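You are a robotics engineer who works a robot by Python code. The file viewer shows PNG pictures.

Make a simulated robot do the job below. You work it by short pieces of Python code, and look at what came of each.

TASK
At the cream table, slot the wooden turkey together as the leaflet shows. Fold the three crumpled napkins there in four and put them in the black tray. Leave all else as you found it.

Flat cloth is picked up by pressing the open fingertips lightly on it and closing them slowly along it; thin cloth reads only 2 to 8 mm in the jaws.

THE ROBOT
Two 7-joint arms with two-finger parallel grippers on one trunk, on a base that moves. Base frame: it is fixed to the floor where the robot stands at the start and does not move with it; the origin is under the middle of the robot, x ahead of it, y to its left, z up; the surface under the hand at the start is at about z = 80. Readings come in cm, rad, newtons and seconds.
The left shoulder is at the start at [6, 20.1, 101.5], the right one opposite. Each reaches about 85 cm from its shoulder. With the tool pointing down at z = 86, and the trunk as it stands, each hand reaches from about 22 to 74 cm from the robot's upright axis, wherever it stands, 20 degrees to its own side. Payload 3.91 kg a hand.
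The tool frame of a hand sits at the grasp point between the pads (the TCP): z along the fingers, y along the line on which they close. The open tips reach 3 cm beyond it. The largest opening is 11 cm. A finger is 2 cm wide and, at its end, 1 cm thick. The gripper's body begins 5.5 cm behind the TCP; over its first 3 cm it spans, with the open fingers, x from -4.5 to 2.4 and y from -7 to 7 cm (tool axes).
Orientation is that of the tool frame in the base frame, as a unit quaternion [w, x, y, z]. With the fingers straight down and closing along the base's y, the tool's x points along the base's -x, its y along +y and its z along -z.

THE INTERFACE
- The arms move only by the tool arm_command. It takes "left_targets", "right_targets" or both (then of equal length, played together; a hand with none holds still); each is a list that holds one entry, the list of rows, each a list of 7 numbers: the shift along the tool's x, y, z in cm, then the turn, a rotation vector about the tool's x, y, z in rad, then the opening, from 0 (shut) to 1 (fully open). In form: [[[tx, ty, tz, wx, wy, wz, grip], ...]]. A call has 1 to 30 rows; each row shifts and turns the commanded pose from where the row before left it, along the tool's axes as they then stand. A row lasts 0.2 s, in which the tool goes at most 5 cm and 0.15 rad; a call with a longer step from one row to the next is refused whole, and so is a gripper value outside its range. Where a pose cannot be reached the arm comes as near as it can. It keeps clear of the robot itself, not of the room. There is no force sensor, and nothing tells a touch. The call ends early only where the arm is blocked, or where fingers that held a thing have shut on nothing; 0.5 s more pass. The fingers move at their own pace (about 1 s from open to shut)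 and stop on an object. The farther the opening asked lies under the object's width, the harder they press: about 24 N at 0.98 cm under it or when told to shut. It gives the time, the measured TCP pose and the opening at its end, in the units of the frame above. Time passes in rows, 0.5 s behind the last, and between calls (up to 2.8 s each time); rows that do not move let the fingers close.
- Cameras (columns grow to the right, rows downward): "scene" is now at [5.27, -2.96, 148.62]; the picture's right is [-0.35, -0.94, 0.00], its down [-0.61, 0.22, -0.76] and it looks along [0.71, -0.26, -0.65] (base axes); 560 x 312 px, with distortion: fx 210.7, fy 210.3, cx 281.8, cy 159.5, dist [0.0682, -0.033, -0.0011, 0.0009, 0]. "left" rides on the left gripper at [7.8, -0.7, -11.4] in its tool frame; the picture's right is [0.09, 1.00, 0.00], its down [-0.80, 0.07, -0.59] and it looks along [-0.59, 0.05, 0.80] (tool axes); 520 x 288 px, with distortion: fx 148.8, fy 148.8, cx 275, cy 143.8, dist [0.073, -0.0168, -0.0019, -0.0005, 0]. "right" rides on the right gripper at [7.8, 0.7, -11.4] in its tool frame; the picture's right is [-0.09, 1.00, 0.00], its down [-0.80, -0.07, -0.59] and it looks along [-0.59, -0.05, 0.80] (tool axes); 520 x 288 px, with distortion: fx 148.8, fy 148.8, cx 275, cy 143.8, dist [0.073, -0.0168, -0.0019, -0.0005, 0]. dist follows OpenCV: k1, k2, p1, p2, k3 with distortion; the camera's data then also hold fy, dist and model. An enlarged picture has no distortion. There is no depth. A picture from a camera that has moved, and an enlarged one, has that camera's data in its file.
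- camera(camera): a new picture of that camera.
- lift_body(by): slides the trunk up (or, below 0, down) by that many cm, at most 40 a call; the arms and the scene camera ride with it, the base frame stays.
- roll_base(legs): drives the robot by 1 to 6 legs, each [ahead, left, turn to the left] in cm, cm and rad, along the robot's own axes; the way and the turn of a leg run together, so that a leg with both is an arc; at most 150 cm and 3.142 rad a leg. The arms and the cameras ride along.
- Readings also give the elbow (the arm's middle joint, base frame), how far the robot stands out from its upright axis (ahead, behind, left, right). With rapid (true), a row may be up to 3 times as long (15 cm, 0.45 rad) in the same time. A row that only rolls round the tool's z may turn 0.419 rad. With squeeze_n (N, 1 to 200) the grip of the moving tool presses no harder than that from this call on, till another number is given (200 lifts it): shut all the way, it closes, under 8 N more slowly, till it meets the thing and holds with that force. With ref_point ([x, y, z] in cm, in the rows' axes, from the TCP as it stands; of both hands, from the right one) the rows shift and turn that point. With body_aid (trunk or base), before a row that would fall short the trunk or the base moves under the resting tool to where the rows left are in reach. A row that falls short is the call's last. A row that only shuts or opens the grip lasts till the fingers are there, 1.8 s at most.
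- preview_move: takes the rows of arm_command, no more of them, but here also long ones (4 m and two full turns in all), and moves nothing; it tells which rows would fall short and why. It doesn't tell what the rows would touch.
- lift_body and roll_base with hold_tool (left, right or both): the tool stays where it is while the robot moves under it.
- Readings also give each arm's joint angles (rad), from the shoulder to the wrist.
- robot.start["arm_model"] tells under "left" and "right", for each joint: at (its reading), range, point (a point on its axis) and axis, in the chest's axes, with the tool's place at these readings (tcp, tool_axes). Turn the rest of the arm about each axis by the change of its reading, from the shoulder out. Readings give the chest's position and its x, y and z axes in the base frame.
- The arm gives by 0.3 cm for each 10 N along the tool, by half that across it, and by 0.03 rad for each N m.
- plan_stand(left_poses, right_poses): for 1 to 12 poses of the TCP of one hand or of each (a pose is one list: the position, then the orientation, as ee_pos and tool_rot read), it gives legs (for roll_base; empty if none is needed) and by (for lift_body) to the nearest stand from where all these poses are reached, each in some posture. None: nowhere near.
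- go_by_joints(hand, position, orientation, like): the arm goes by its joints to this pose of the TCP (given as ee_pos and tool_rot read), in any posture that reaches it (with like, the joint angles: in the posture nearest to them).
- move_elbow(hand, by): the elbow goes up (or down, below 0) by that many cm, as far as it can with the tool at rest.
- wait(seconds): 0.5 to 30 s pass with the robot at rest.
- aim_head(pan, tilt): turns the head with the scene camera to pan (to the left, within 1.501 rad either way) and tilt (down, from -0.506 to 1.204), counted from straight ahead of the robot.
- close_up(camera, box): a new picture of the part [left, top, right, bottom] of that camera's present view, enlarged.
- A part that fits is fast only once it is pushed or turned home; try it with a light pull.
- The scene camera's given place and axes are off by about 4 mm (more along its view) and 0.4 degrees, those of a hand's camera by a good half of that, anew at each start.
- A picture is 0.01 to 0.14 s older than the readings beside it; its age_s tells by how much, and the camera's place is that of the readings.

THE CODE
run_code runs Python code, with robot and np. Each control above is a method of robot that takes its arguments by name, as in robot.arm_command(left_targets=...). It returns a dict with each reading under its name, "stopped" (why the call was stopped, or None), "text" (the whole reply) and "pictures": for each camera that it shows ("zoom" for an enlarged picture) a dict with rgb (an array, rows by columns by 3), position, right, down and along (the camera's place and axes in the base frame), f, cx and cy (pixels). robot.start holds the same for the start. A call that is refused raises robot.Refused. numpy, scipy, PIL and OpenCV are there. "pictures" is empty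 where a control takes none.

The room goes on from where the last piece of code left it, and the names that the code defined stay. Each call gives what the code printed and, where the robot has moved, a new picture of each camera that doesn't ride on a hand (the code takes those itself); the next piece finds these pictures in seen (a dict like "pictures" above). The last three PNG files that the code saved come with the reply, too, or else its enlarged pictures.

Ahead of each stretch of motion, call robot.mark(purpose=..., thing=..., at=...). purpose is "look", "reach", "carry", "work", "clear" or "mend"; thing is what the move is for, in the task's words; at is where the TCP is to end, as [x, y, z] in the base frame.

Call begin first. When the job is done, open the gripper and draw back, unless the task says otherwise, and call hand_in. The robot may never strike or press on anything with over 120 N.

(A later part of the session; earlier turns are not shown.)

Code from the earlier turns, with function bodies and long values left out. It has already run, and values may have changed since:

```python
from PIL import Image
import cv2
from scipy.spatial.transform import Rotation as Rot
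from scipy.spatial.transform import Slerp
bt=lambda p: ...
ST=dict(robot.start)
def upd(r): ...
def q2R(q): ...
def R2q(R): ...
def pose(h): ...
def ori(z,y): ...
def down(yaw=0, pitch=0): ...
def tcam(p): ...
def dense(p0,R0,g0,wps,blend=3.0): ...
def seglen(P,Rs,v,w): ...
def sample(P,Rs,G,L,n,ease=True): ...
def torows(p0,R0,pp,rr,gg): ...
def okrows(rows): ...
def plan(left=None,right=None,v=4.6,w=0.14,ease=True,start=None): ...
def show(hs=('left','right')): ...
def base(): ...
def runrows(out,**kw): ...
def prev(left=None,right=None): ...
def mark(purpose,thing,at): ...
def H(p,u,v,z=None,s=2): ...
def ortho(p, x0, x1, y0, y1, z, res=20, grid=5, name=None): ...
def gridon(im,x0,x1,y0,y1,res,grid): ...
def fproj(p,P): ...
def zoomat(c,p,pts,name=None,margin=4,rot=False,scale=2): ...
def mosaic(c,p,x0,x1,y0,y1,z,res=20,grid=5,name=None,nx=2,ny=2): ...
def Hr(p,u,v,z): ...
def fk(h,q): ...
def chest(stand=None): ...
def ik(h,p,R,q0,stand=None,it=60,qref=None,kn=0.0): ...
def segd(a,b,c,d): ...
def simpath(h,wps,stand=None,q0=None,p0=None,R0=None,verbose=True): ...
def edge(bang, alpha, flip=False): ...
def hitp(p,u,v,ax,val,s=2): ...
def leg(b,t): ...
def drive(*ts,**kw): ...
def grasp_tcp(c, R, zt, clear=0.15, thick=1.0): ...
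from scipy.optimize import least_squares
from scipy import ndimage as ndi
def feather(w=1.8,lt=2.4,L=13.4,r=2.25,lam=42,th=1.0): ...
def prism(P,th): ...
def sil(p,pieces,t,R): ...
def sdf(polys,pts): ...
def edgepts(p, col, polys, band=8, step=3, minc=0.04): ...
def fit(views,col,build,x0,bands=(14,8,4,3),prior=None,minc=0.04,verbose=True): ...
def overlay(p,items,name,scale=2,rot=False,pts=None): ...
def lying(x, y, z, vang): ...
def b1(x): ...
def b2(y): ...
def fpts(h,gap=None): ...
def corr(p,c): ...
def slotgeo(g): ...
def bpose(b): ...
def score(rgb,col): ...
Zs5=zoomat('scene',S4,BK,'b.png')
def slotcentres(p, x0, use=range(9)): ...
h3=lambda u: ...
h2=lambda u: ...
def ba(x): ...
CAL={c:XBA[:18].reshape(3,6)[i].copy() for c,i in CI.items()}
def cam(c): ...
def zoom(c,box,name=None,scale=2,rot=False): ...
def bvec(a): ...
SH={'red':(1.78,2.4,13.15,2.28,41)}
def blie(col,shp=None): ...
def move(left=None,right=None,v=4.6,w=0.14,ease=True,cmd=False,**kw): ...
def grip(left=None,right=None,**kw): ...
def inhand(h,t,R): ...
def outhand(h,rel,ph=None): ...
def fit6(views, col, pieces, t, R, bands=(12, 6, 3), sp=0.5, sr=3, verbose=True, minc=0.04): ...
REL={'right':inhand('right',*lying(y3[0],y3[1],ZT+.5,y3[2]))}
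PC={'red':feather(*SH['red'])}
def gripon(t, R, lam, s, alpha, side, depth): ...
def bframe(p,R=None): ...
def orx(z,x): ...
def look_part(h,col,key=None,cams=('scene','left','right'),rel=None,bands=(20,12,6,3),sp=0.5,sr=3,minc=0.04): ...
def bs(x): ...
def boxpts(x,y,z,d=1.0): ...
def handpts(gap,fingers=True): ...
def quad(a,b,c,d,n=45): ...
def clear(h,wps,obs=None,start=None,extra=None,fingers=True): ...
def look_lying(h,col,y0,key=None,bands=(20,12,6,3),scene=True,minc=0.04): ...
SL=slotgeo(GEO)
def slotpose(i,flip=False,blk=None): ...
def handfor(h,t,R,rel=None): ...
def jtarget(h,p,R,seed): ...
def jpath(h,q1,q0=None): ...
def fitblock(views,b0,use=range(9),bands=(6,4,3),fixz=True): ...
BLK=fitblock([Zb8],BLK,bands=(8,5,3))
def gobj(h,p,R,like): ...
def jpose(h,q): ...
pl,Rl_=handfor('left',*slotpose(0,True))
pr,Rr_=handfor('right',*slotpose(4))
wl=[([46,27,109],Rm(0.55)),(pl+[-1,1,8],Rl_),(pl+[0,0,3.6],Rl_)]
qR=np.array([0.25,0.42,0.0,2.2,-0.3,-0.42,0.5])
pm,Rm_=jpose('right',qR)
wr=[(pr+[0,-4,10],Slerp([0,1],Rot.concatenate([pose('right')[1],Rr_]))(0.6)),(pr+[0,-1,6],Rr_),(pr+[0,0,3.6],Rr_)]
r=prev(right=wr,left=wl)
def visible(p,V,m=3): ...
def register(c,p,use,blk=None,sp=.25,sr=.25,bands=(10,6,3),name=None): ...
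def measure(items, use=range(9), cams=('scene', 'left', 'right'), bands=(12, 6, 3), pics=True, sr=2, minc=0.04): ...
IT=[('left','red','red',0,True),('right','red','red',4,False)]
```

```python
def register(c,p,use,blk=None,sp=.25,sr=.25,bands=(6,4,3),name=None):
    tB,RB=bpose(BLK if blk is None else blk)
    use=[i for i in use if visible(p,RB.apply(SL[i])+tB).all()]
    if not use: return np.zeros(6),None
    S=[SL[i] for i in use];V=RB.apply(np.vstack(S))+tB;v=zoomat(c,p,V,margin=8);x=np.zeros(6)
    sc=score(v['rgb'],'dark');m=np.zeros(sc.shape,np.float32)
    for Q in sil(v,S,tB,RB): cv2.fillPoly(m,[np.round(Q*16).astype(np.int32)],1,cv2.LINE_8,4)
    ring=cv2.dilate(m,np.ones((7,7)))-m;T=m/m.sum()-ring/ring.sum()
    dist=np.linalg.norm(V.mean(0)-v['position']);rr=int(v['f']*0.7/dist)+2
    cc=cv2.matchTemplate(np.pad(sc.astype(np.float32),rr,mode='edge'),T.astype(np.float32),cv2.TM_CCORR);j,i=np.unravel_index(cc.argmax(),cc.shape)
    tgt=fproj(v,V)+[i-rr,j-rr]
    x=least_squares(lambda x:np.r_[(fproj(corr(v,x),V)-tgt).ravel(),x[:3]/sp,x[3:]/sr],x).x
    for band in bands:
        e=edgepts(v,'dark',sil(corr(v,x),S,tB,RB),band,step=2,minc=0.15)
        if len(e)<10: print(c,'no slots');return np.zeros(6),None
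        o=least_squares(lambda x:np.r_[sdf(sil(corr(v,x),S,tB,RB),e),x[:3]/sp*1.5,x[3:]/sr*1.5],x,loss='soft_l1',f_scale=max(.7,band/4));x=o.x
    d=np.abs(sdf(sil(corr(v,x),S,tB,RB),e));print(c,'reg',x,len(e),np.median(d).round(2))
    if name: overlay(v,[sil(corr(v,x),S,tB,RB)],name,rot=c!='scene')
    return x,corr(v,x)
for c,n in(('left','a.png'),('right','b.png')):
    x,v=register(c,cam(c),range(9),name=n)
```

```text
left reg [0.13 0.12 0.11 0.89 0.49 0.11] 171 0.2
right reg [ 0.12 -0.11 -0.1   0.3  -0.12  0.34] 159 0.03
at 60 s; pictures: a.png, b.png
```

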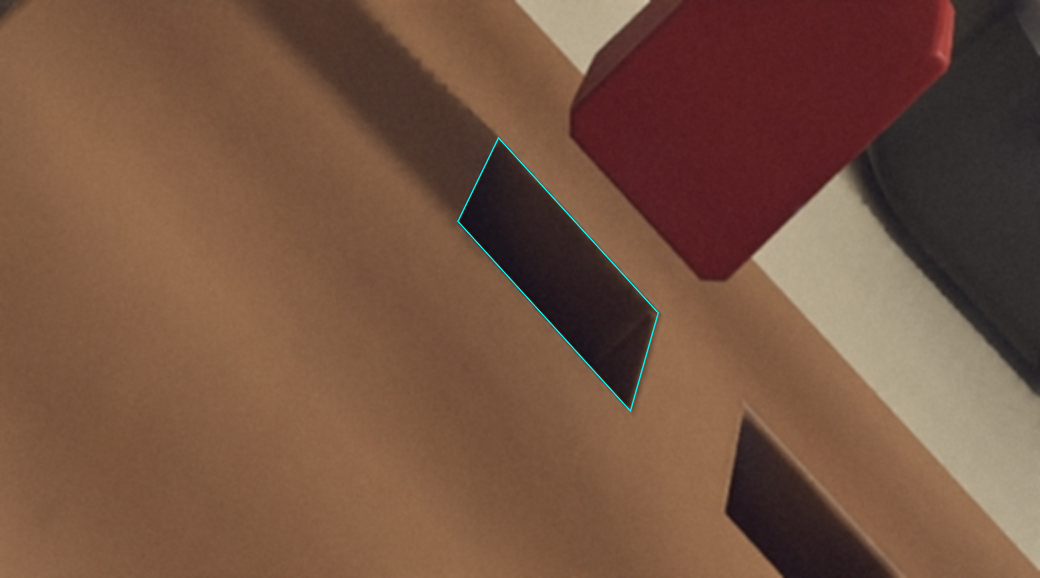

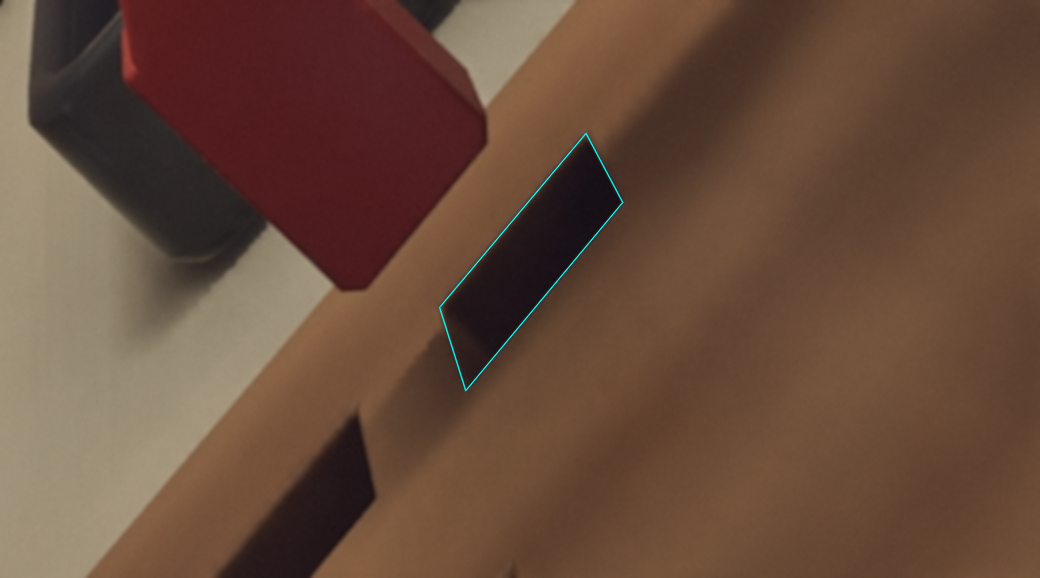

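```python
def tabpoly(w,lt,c=0.15): return np.array([[-w/2,-lt+c],[-w/2+c,-lt],[w/2-c,-lt],[w/2,-lt+c],[w/2,0],[-w/2,0]])
def feather(w=1.8,lt=2.4,L=13.4,r=2.25,lam=42,th=1.0):
    a=np.linspace(0,2*np.pi,48,endpoint=False);l=np.radians(lam)
    bl=np.vstack([[[-w/2,0],[w/2,0]],np.c_[L*np.sin(l)+r*np.cos(a),L*np.cos(l)+r*np.sin(a)]])
    return [prism(tabpoly(w,lt),th),prism(bl,th)]
PC['red']=feather(*SH['red'])
M=measure(IT)
```

```text
scene reg [ 0.01  0.01 -0.15  0.03 -0.    0.01] 395 0.13
left reg [0.13 0.21 0.09 1.11 0.47 0.03] 171 0.2
right reg [ 0.12 -0.13 -0.09  0.26 -0.12  0.33] 159 0.14
fit [ 0.05  0.14 -0.33 -2.07 -2.02 -0.54] [(142, 0.23), (128, 0.7), (182, 0.69)]
left tab bottom vs slot [0.14 0.05 0.98] origin z 3.36 rot(deg) [-0.7  -2.04 -2.26]
fit [-0.14  0.24  0.03  0.62  1.4  -0.06] [(148, 0.26), (137, 0.26), (172, 0.49)]
right tab bottom vs slot [-0.11  0.19  1.15] origin z 3.53 rot(deg) [-0.2  -0.6   1.31]
at 60 s; pictures: a.png, b.png, c.png
```

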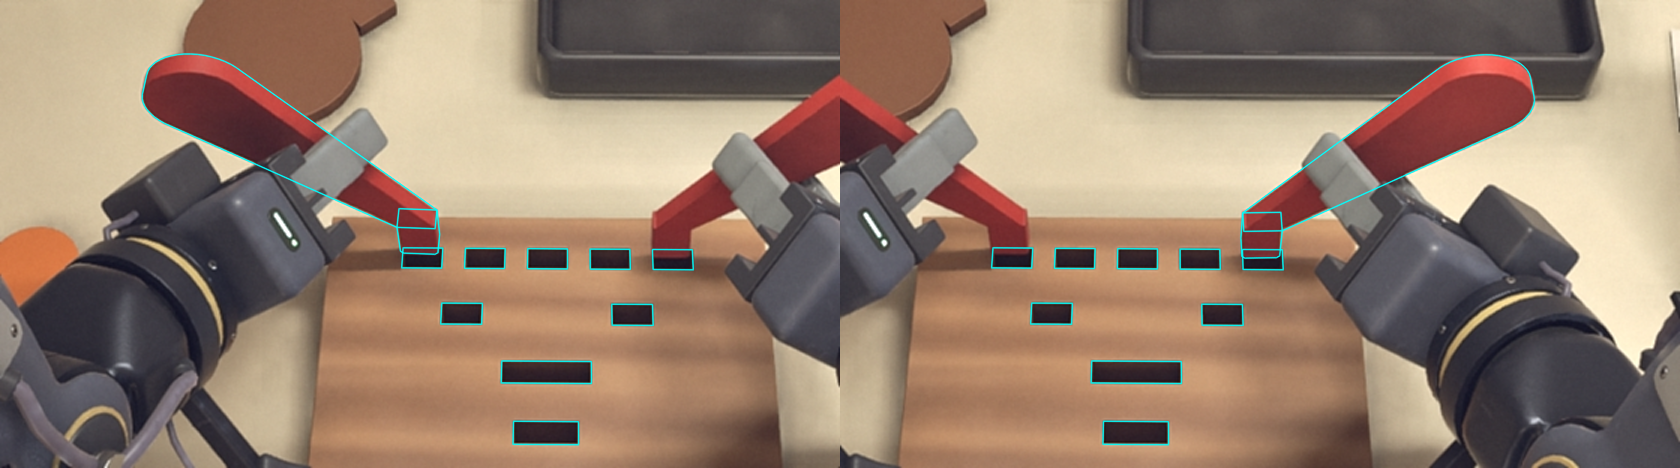

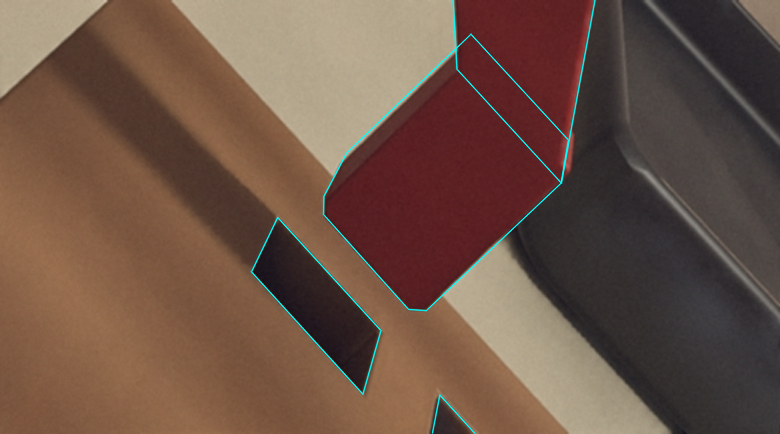

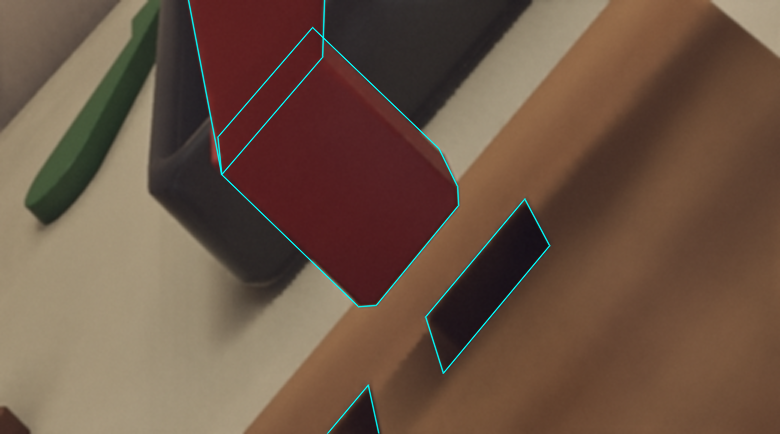

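```python
def servo(items,M,h_tab=None,dz=None,off=None,rot=True):
    out={}
    for (h,col,key,si,flip),(t,R) in zip(items,M):
        ts,Rs=slotpose(si,flip);lt=-PC[key][0][:,1].min();p,Rh=pose(h)
        dR=Rs*R.inv() if rot else Rot.identity()
        tb0=t+R.apply([0,-lt,0]);tb1=ts+[0,0,h_tab]+(np.array(off[h]) if off and h in off else 0)
        out[h]=(tb1+dR.apply(p-tb0),dR*Rh)
    return out
for (h,*_),(t,R) in zip(IT,M): REL[h]=inhand(h,t,R)
T=servo(IT,M,0.25,off={'right':[-.05,0,0]})
mark('work','red feathers',T['left'][0])
move(left=[T['left']],right=[T['right']],v=0.6,w=0.03)
M=measure(IT,bands=(8,4,3))
```

```text
scene reg [ 0.03  0.01 -0.18  0.03 -0.01  0.03] 387 0.01
left reg [ 0.16  0.06 -0.28  0.09 -0.01  0.35] 216 0.24
right reg [ 0.1  -0.31  0.01 -0.   -0.06  0.19] 100 0.02
fit [-0.11 -0.01  0.07  0.11 -0.12  0.25] [(143, 0.25), (127, 0.47), (197, 0.39)]
left tab bottom vs slot [-0.15  0.09  0.29] origin z 2.67 rot(deg) [ 0.36  0.01 -0.12]
fit [-0.01  0.02 -0.    0.02  0.02 -0.09] [(148, 0.38), (138, 0.49), (181, 0.66)]
right tab bottom vs slot [ 0.02 -0.    0.23] origin z 2.61 rot(deg) [-0.27 -0.1   0.03]
at 61 s; pictures: scene, a.png, b.png, c.png
```

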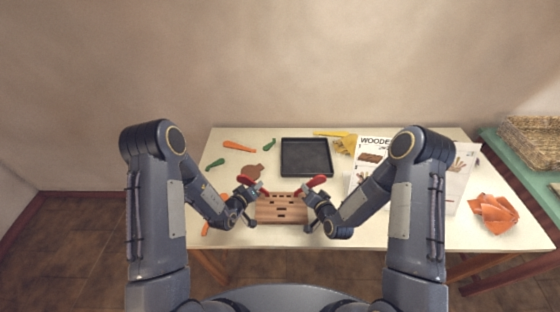

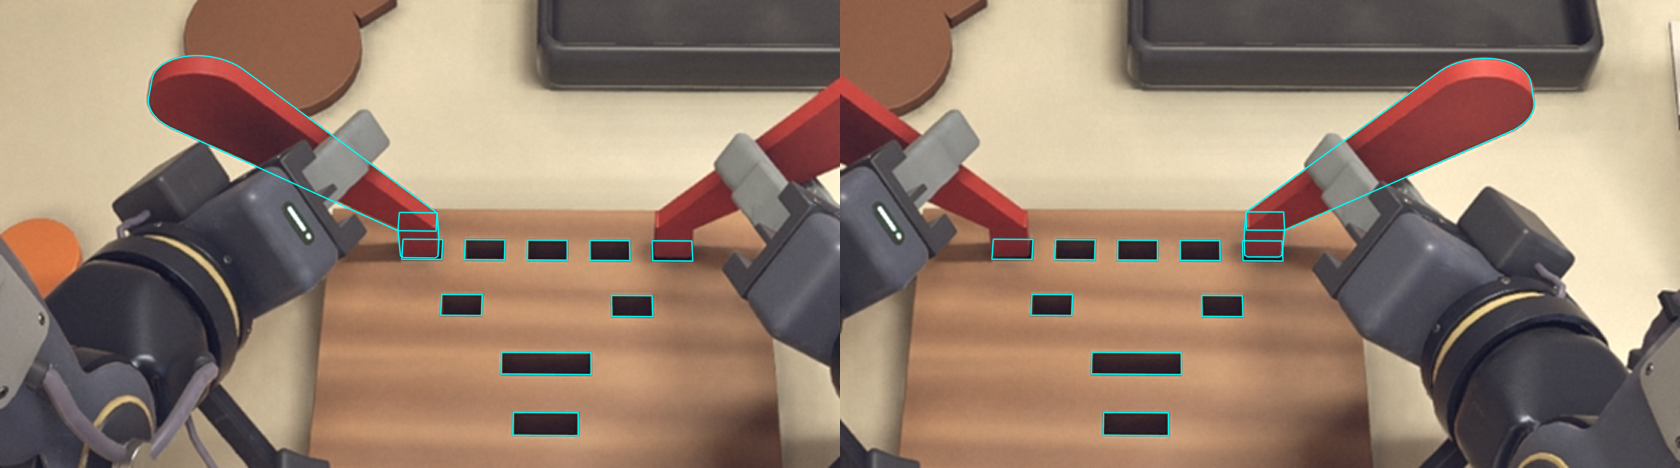

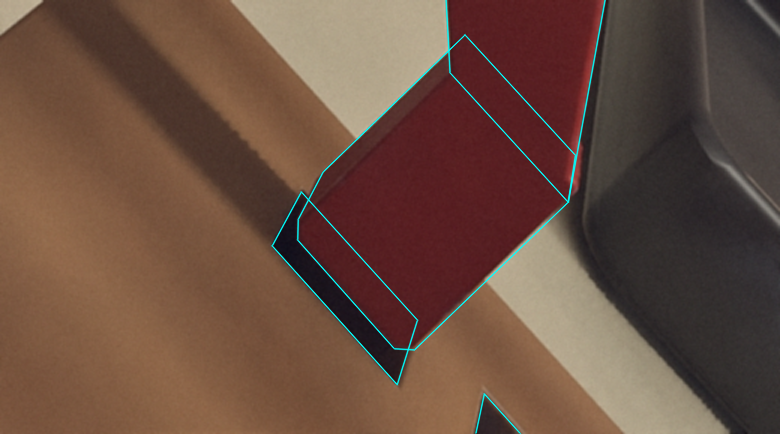

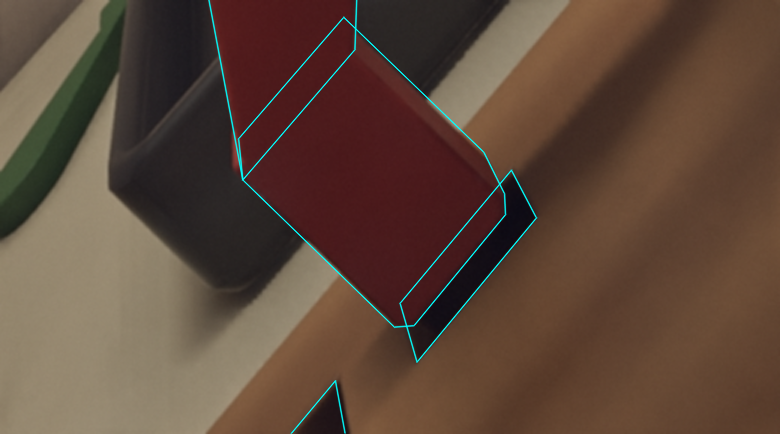

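```python
def gapcheck(items,cams=None,name='a.png'):
    ims=[];res={}
    for h,col,key,si,flip in items:
        ts,_=slotpose(si,flip);w=np.ptp(SL[si][:,1]);row=[];A=[];b=[]
        for c in (cams or ('scene',h)):
            p=cam(c);x,_v=register(c,p,range(9)) ;z=corr(zoomat(c,p,[ts+[-1,w/2+.3,0],ts+[2,-w/2-.3,0],ts+[-1,-w/2-.3,0],ts+[2,w/2+.3,0]],margin=2),x)
            im=ortho(z,ts[0]-1.2,ts[0]+1.8,ts[1]-w/2-.8,ts[1]+w/2+.8,ts[2],res=130,grid=0)
            d=ts-z['position'];k=d[0]/-d[2]
            c0=im.shape[1]//2;prof=im[:,c0-35:c0+35].astype(float).mean(1);xs=1.8-np.arange(len(prof))/130
            lum=ndi.gaussian_filter1d(prof[:,1],2,order=1);red=ndi.gaussian_filter1d(prof[:,0],2,order=1)
            m=(xs>-.85)&(xs<-.3);i=np.flatnonzero(m)[lum[m].argmax()];m2=(xs>xs[i]+.04)&(xs<xs[i]+1.9);j=np.flatnonzero(m2)[red[m2].argmin()]
            print(h,c,'slot front %.3f tab edge %.3f gap %.3f k %.2f'%(xs[i],xs[j],xs[j]-xs[i],k));A.append([1,k]);b.append(xs[j]-xs[i])
            im=np.clip(im*1.5,0,255).astype(np.uint8);im[i,:40]=(0,255,0);im[j,:40]=(0,255,255);row.append(im)
        s=np.linalg.lstsq(np.array(A),np.array(b),rcond=None)[0];print(h,'front clearance %.3f height %.3f'%tuple(s));res[h]=s;ims+=row
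    Image.fromarray(np.hstack([i[:min(a.shape[0] for a in ims)] for i in ims])).save(name);return res
gapcheck(IT);
```

```text
scene reg [ 0.03  0.01 -0.18  0.03 -0.01  0.03] 387 0.23
left scene slot front -0.592 tab edge -0.385 gap 0.208 k 0.61
left reg [ 0.16  0.06 -0.29  0.09 -0.02  0.35] 217 0.23
left left slot front -0.562 tab edge -0.154 gap 0.408 k 1.73
left front clearance 0.098 height 0.179
scene reg [ 0.03  0.02 -0.17  0.03 -0.01  0.03] 387 0.02
right scene slot front -0.569 tab edge -0.338 gap 0.231 k 0.61
right reg [ 0.1  -0.33  0.04 -0.02 -0.06  0.19] 99 0.02
right right slot front -0.562 tab edge -0.015 gap 0.546 k 2.03
right front clearance 0.095 height 0.223
at 61 s; pictures: a.png
```

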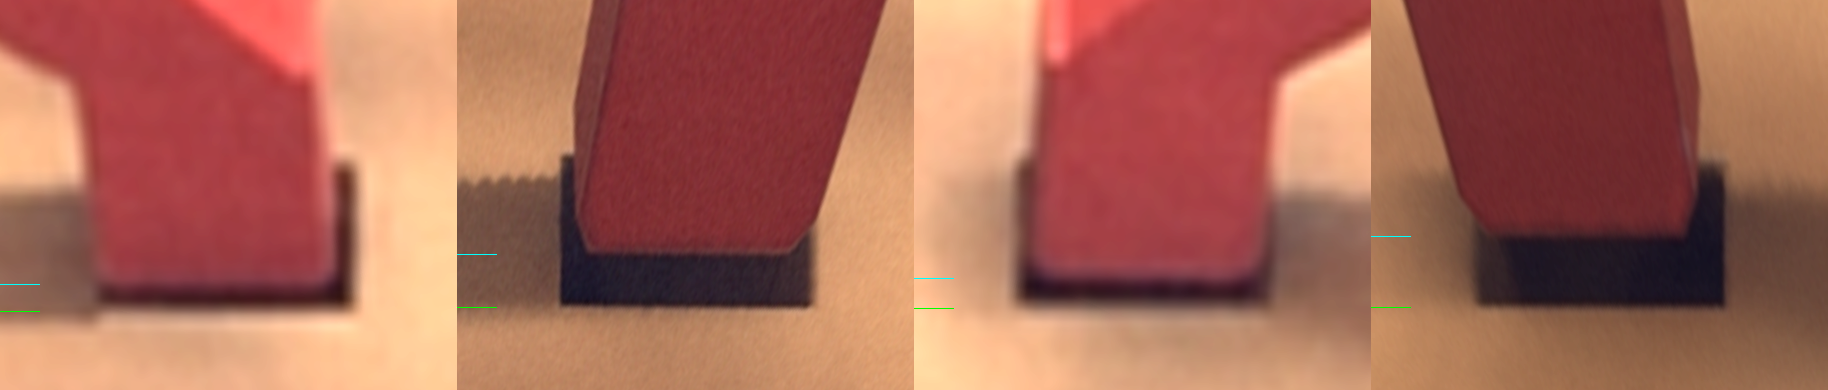

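```python
def rel(left=None,right=None,v=0.4,**kw):
    W_={}
    for h,ds in(('left',left),('right',right)):
        if ds is not None:
            p,R=pose(h);ds=np.atleast_2d(np.array(ds,float));W_[h]=[(p+d,R) for d in np.cumsum(ds,0)]
    b={h:pose(h) for h in W_};r=move(**W_,v=v,**kw)
    for h in W_: print(h,'moved',pose(h)[0]-b[h][0],'turn',np.degrees((pose(h)[1]*b[h][1].inv()).as_rotvec()),'gap',ST[h+'_finger_gap'])
    return r
rel(left=[[0.02,-.08,-.05],[0,0,-1.1]],right=[[0,0,-.05],[0,0,-1.1]],v=0.3)
def shots(si,h,names='ab',w=3.0):
    ts,_=slotpose(si)
    for c,n in zip(('scene',h),names):
        p=cam(c);zoomat(c,p,[ts+[0,w,0],ts+[0,-w,0],ts+[0,0,4],ts+[-1,0,0]],n+'.png',rot=c!='scene')
M=measure(IT,bands=(8,4,3))
```

```text
left moved [ 0.03 -0.12 -1.18] turn [0. 0. 0.] gap 3.08
right moved [-0.07 -0.04 -1.13] turn [0. 0. 0.] gap 2.97
scene reg [ 0.05 -0.02 -0.16  0.01 -0.03  0.02] 389 0.23
left reg [ 0.2  -0.   -0.27 -0.05 -0.15  0.31] 202 0.23
right reg [-0.   -0.26 -0.23 -0.27  0.42  0.42] 188 0.21
fit [-0.01 -0.02  0.05 -0.56 -0.56  0.  ] [(128, 0.26), (107, 0.5), (132, 0.58)]
left tab bottom vs slot [ 0.01 -0.04 -0.91] origin z 1.47 rot(deg) [ 0.1  -0.66 -0.56]
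fit [ 0.02  0.03  0.07  0.75  0.14 -0.41] [(136, 0.26), (119, 0.47), (118, 0.49)]
right tab bottom vs slot [ 0.02 -0.01 -0.82] origin z 1.56 rot(deg) [ 0.04 -0.84  0.15]
at 62 s; pictures: scene, a.png, b.png, c.png
```

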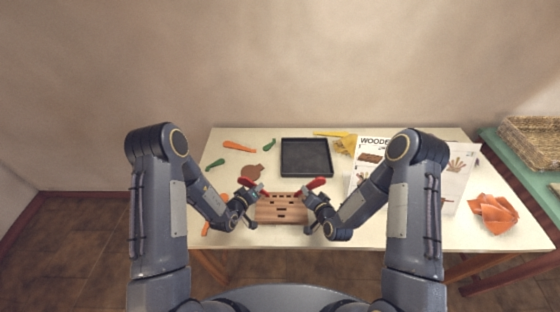

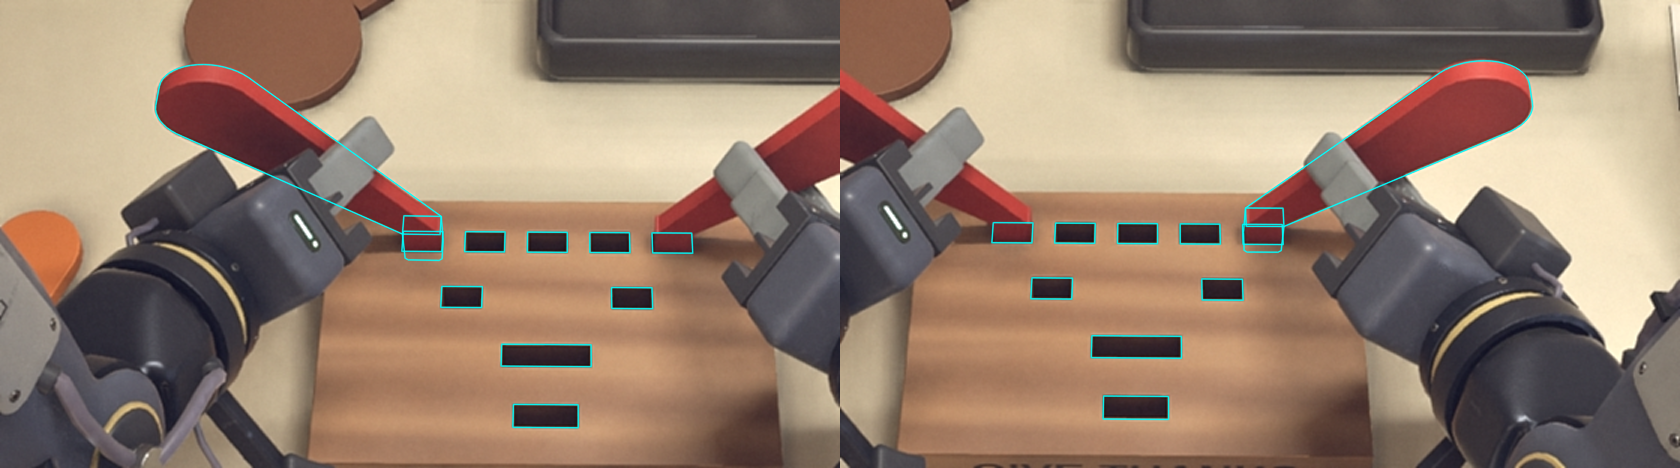

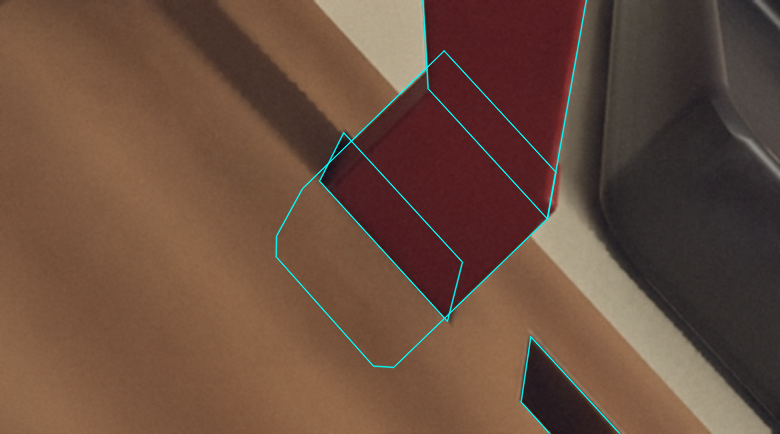

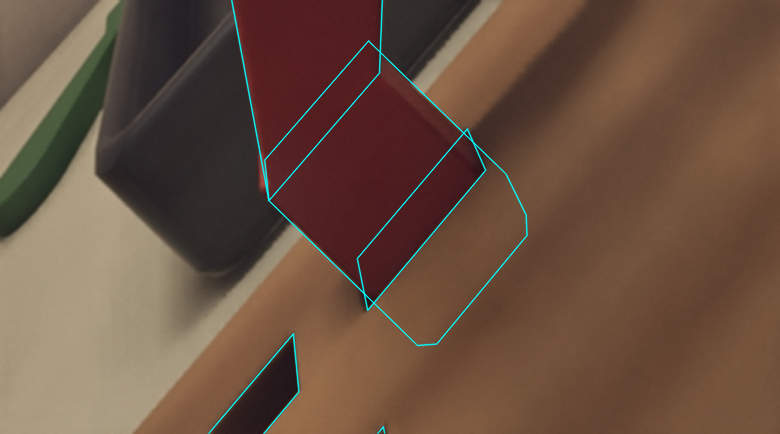

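```python
mark('work','red feathers',pose('left')[0]-[0,0,1.6])
rel(left=[0,0,-1.55],right=[0,0,-1.6],v=0.3)
M=measure(IT,bands=(12,6,3))
```

```text
left moved [ 0.03  0.12 -1.29] turn [-0.3  -0.38  0.06] gap 3.08
right moved [ 0.03 -0.04 -1.39] turn [ 0.31 -0.43 -0.07] gap 2.97
scene reg [ 0.04 -0.03 -0.25  0.01 -0.02  0.03] 389 0.02
left reg [ 0.21 -0.08 -0.23 -0.3  -0.19  0.28] 294 0.24
right reg [-0.03 -0.3  -0.27 -0.48  0.54  0.39] 184 0.2
fit [-0.12 -0.04  0.13  0.15 -0.59 -0.39] [(120, 0.21), (95, 0.36), (80, 0.3)]
left tab bottom vs slot [-0.04 -0.   -2.08] origin z 0.3 rot(deg) [-0.58 -0.33 -0.53]
fit [-0.12  0.08  0.12 -0.42  0.1  -0.86] [(126, 0.24), (105, 0.29), (68, 0.19)]
right tab bottom vs slot [-0.08  0.05 -2.11] origin z 0.27 rot(deg) [ 0.82 -0.1   0.05]
at 64 s; pictures: scene, a.png, b.png, c.png
```

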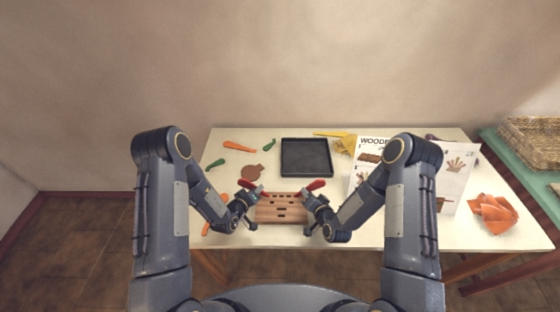

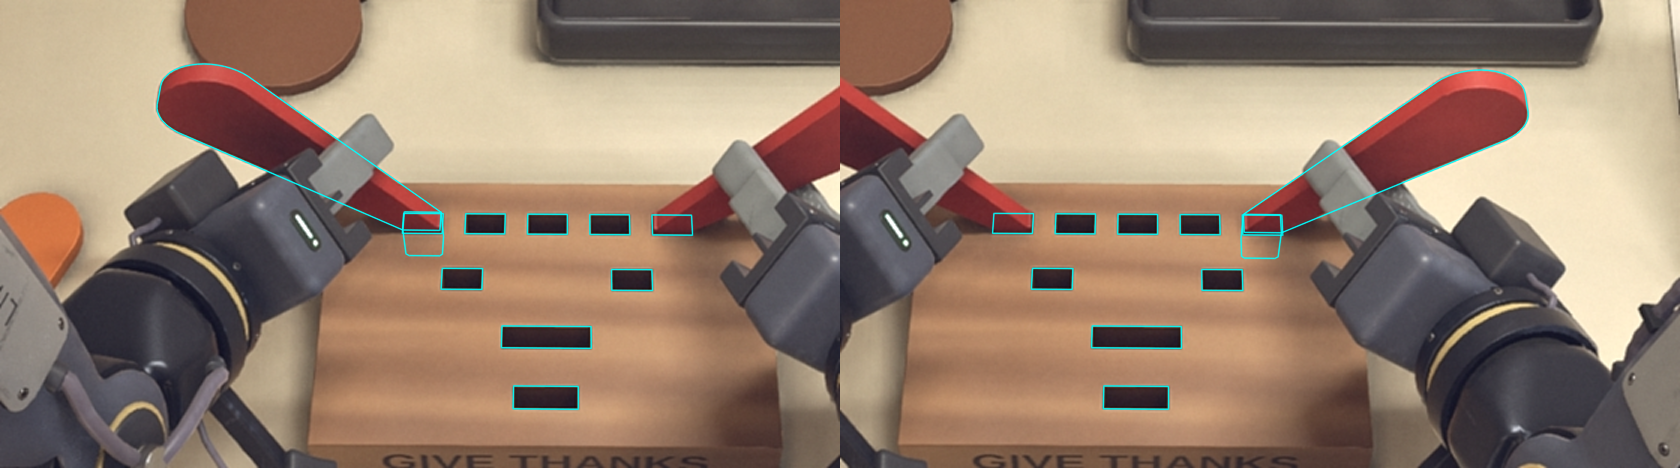

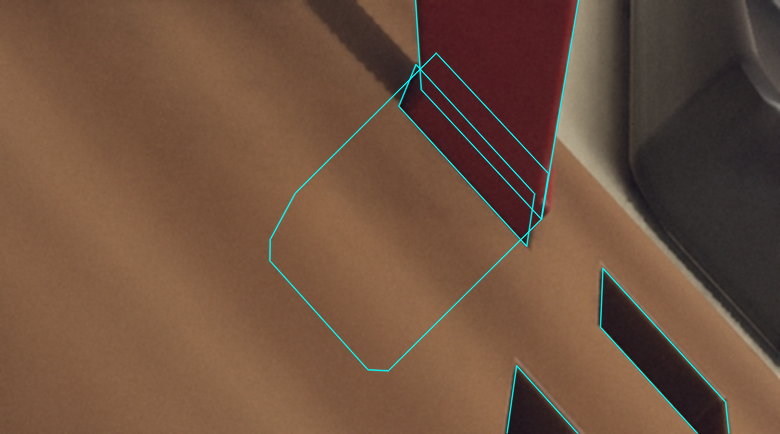

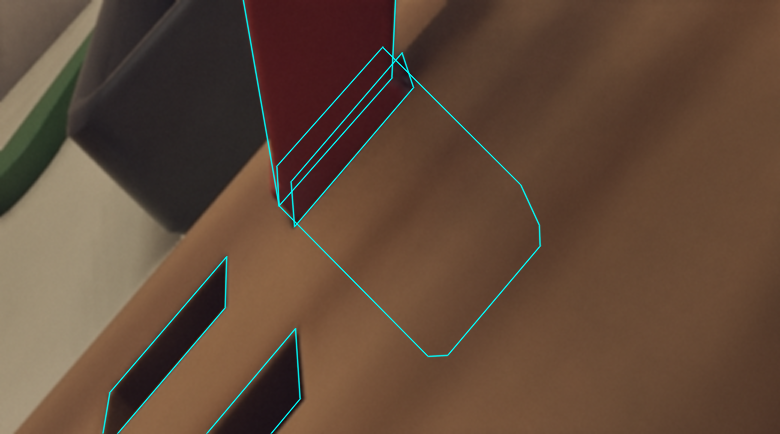

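```python
P0={h:pose(h)[0] for h in('left','right')}
rel(left=[0,-.08,-.4],right=[0,.08,-.4],v=0.2)
M=measure(IT,bands=(12,6,3))
```

```text
right off by [ 0.1  -0.18  0.22]
left moved [ 0.03  0.07 -0.23] turn [ 0.18 -0.29  0.18] gap 3.04
right moved [ 0.1  -0.1  -0.18] turn [ 0.02 -0.61 -0.3 ] gap 2.97
scene reg [ 0.03 -0.02 -0.22  0.02 -0.02  0.03] 388 0.24
left reg [ 0.21 -0.1  -0.22 -0.3  -0.24  0.26] 290 0.21
right reg [-0.02 -0.28 -0.26 -0.38  0.53  0.44] 181 0.22
fit [-0.18 -0.11  0.37  0.43 -0.87 -2.02] [(121, 0.24), (95, 0.41), (79, 0.37)]
left tab bottom vs slot [-0.03 -0.05 -2.08] origin z 0.3 rot(deg) [-2.04 -0.33 -0.64]
fit [-0.27  0.17  0.28 -1.44  0.9  -2.28] [(128, 0.23), (103, 0.49), (70, 0.23)]
right tab bottom vs slot [-0.06  0.09 -2.1 ] origin z 0.27 rot(deg) [2.26 0.3  0.57]
at 65 s; pictures: scene, a.png, b.png, c.png
```

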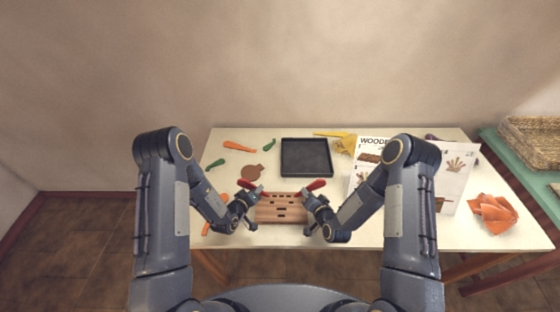

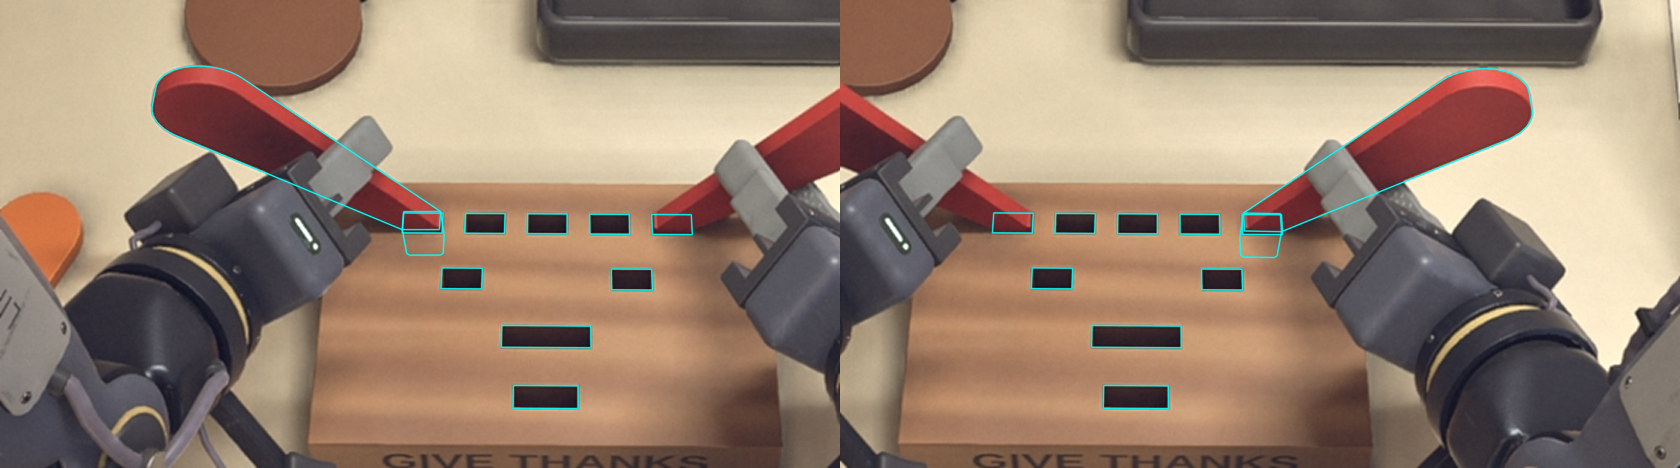

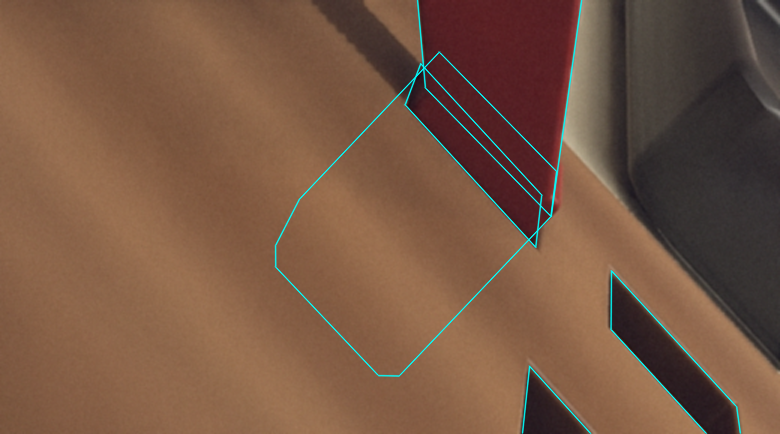

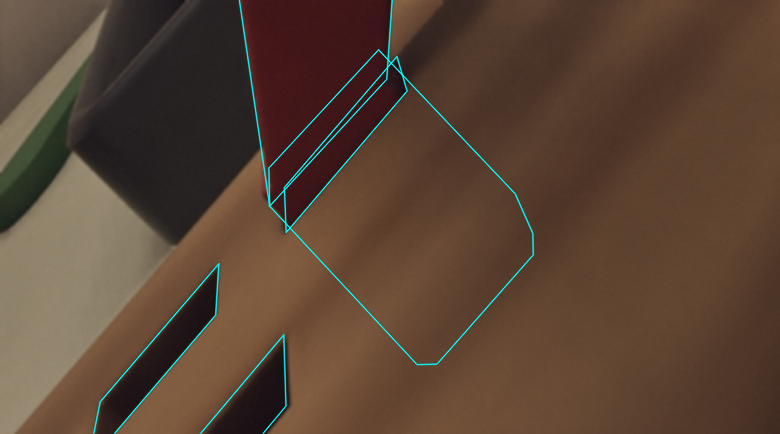

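```python
v=corr(Zs5,CAL['scene']);xb=fitblock([v],BLK,bands=(6,4,3));tB,RB=bpose(xb)
im=np.clip(v['rgb'].astype(float)*2.2,0,255).astype(np.uint8);v2=dict(v);v2['rgb']=im
ims=[]
for dpt in(None,2.1,2.4):
    o=overlay(v2,[sil(v,[SL[7]-[0,0,dpt],SL[8]-[0,0,dpt]],tB,RB)] if dpt else [],None,8);ims.append(o[1100:1660,1720:2400])
Image.fromarray(np.hstack(ims)).save('a.png')
```

```text
fit [54.92 19.44 83.05 -0.35] [(242, 0.24)]
at 65 s; pictures: none, as the robot has not moved
```

View /workdir/runs/start0/a.png

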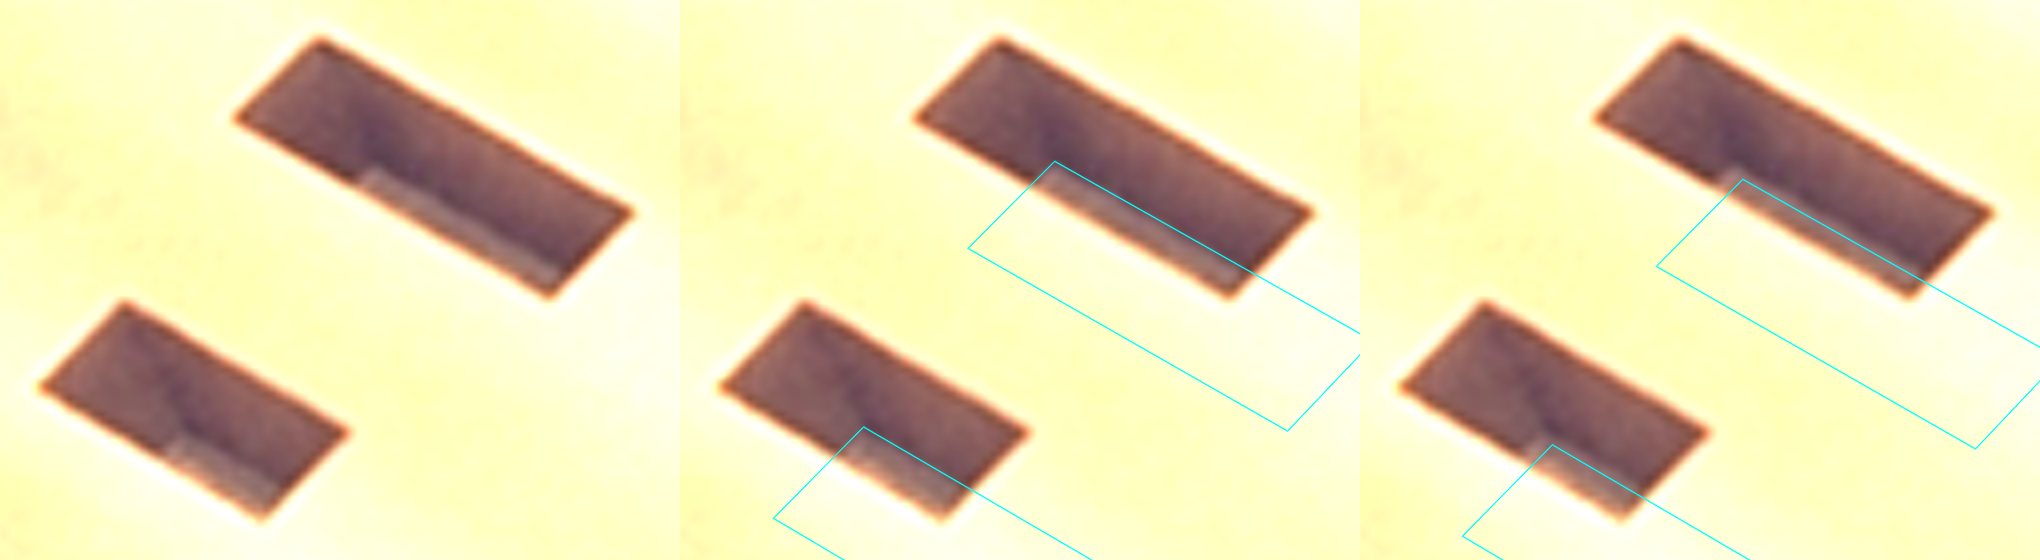

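```python
mark('work','red feathers',pose('left')[0]+[0,0,.6])
rel(left=[0,.08,1.05],right=[0,-.08,1.05],v=0.3)
M=measure(IT,bands=(12,6,3))
```

```text
left off by [-0.02 -0.27 -0.39]
right off by [-0.1   0.21 -0.43]
left moved [-0.02 -0.19  0.66] turn [0.14 0.66 0.04] gap 3.04
right moved [-0.1   0.13  0.62] turn [-0.24  1.04  0.43] gap 2.94
scene reg [ 0.03 -0.01 -0.17  0.01 -0.02  0.03] 387 0.24
left reg [ 0.26 -0.03 -0.25 -0.1  -0.3   0.22] 199 0.22
right reg [ 0.02 -0.28 -0.3  -0.4   0.36  0.36] 184 0.21
fit [-0.05  0.02  0.28 -0.41 -0.85 -0.97] [(125, 0.25), (100, 0.5), (99, 0.5)]
left tab bottom vs slot [ 0.02 -0.05 -1.54] origin z 0.84 rot(deg) [-0.85 -0.51 -0.57]
fit [-0.05  0.07  0.23 -0.17 -0.12 -1.43] [(132, 0.24), (109, 0.49), (81, 0.46)]
right tab bottom vs slot [-0.06  0.07 -1.6 ] origin z 0.77 rot(deg) [ 1.17  0.08 -0.05]
at 67 s; pictures: scene, a.png, b.png, c.png
```

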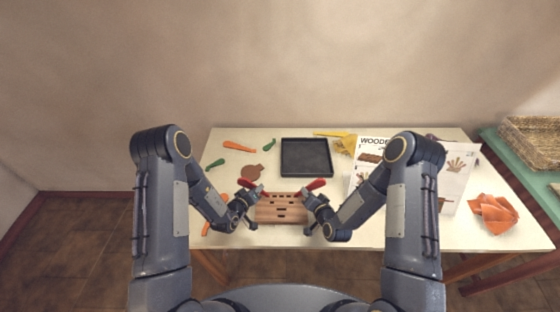

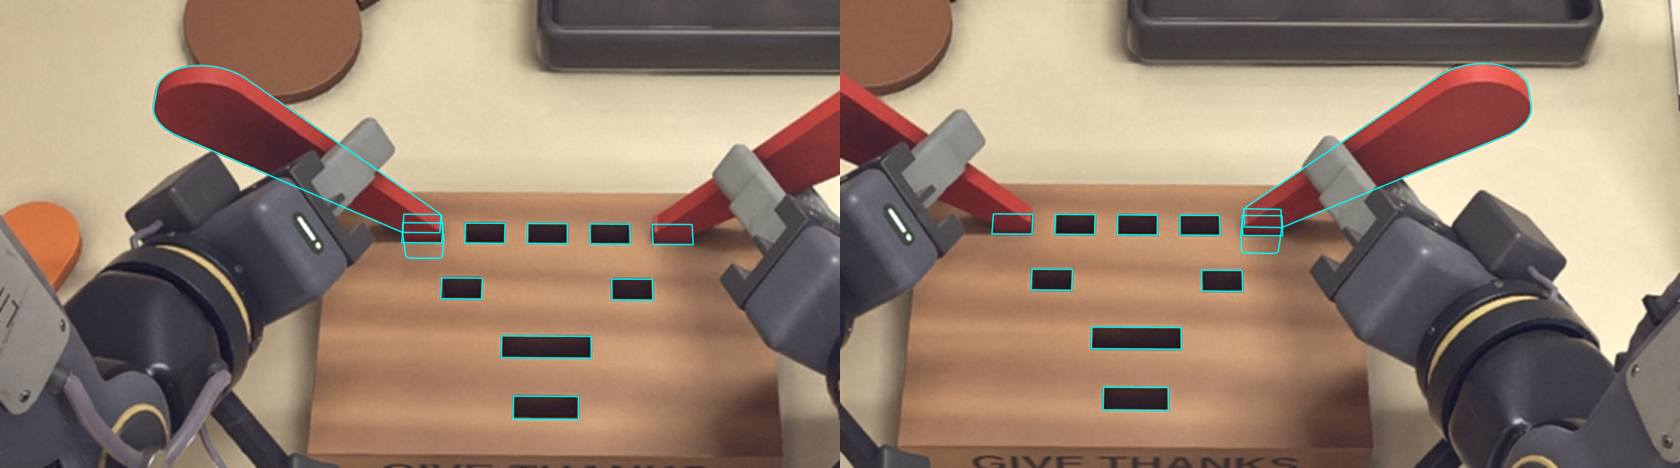

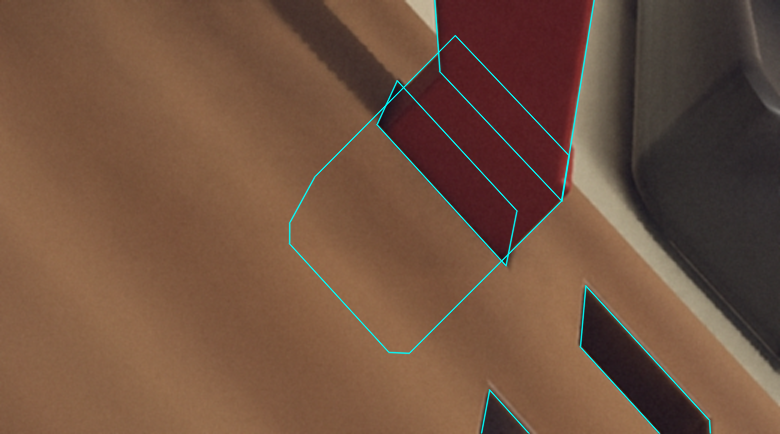

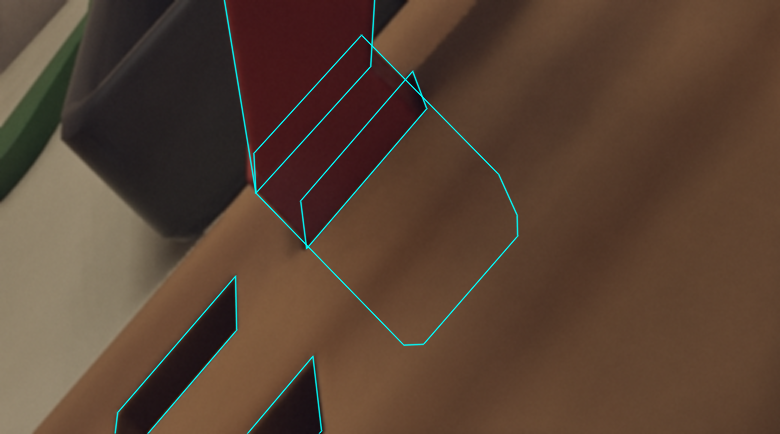

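```python
mark('mend','red feathers',pose('left')[0]+[0,0,1.8])
rel(left=[0,0,1.85],right=[0,0,1.85],v=0.6)
M=measure(IT,bands=(12,6,3),pics=False)
gc=gapcheck(IT)
```

```text
left moved [-0.04  0.02  1.87] turn [-0.09 -0.04 -0.04] gap 3.04
right moved [ 0.02 -0.01  1.82] turn [ 0.14  0.14 -0.  ] gap 2.94
scene reg [ 0.03 -0.   -0.15  0.02 -0.02  0.01] 388 0.22
left reg [ 0.21  0.01 -0.24  0.05 -0.09  0.27] 211 0.24
right reg [ 0.11 -0.38  0.09 -0.05 -0.01  0.13] 100 0.02
fit [-0.09  0.03  0.26 -0.14 -0.45 -0.65] [(141, 0.26), (126, 0.44), (185, 0.6)]
left tab bottom vs slot [-0.06 -0.02  0.32] origin z 2.7 rot(deg) [-0.62 -0.28 -0.22]
fit [ 0.08  0.03  0.17  0.49 -0.46 -1.11] [(146, 0.32), (138, 0.44), (181, 0.55)]
right tab bottom vs slot [0.1  0.02 0.16] origin z 2.53 rot(deg) [ 0.99 -0.44 -0.39]
scene reg [ 0.02  0.01 -0.14  0.02 -0.01  0.01] 388 0.22
left scene slot front -0.562 tab edge -0.377 gap 0.185 k 0.61
left reg [ 0.2   0.02 -0.25  0.06 -0.07  0.27] 211 0.25
left left slot front -0.562 tab edge -0.008 gap 0.554 k 1.77
left front clearance -0.010 height 0.319
scene reg [ 0.03 -0.   -0.15  0.02 -0.02  0.02] 388 0.22
right scene slot front -0.531 tab edge -0.362 gap 0.169 k 0.61
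right reg [ 0.11 -0.37  0.07 -0.05 -0.01  0.12] 100 0.02
right right slot front -0.554 tab edge -0.100 gap 0.454 k 2.10
right front clearance 0.052 height 0.191
at 68 s; pictures: scene, a.png
```

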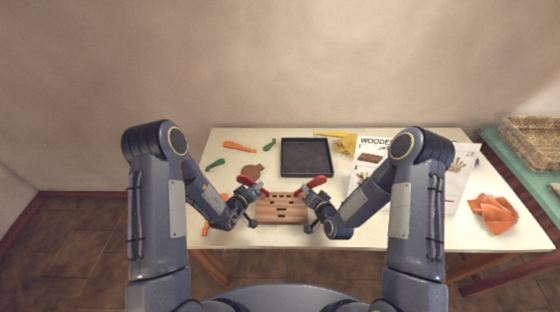

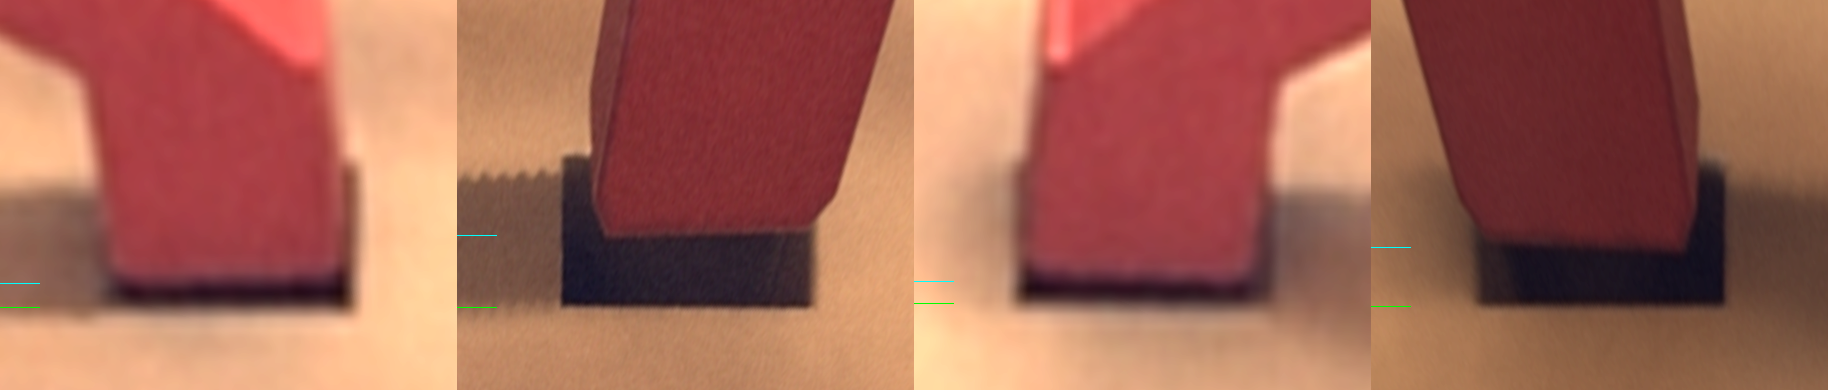

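```python
for (h,*_),(t,R) in zip(IT,M): REL[h]=inhand(h,t,R)
def turnabout(h,c,rv,d=(0,0,0)):
    p,R=pose(h);dR=Rot.from_rotvec(np.radians(rv));return np.array(c)+dR.apply(p-c)+d,dR*R
wl=[];wr=[]
a=turnabout('left',slotpose(0)[0],[.6,0,0],[.04,0,-.1]);b_=turnabout('right',slotpose(4)[0],[-1.0,0,0],[0,0,0])
mark('work','red feathers',a[0]-[0,0,2.4])
move(left=[a,(a[0]-[0,0,2.39],a[1])],right=[b_,(b_[0]-[0,0,2.36],b_[1])],v=0.35,w=.02)
M=measure(IT,bands=(12,6,3),pics=False);P0={h:pose(h) for h in('left','right')}
if all(m[0][2]-BLK[2]<0.5 for m in M):
    rel(left=[0,-.7,-1.1],right=[0,.7,-1.1],v=0.3)
    M=measure(IT,bands=(12,6,3))
```

```text
scene reg [ 0.03 -0.04 -0.19  0.   -0.02  0.01] 390 0.22
left reg [ 0.23 -0.11 -0.22 -0.27 -0.24  0.23] 277 0.23
right reg [-0.03 -0.3  -0.24 -0.41  0.52  0.43] 191 0.19
fit [ 0.02  0.08 -0.   -0.09 -0.02  0.47] [(119, 0.26), (93, 0.36), (78, 0.41)]
left tab bottom vs slot [-0.04  0.08 -2.06] origin z 0.32 rot(deg) [ 0.3  -0.48 -0.22]
fit [-0.1  -0.18  0.89 -1.83 -0.89 -4.  ] [(136, 0.25), (105, 0.27), (76, 0.45)]
right tab bottom vs slot [ 0.01  0.06 -1.12] origin z 1.25 rot(deg) [ 4.3   1.04 -1.2 ]
at 71 s; pictures: scene, 336_zoom.png, 337_zoom.png, 338_zoom.png
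```

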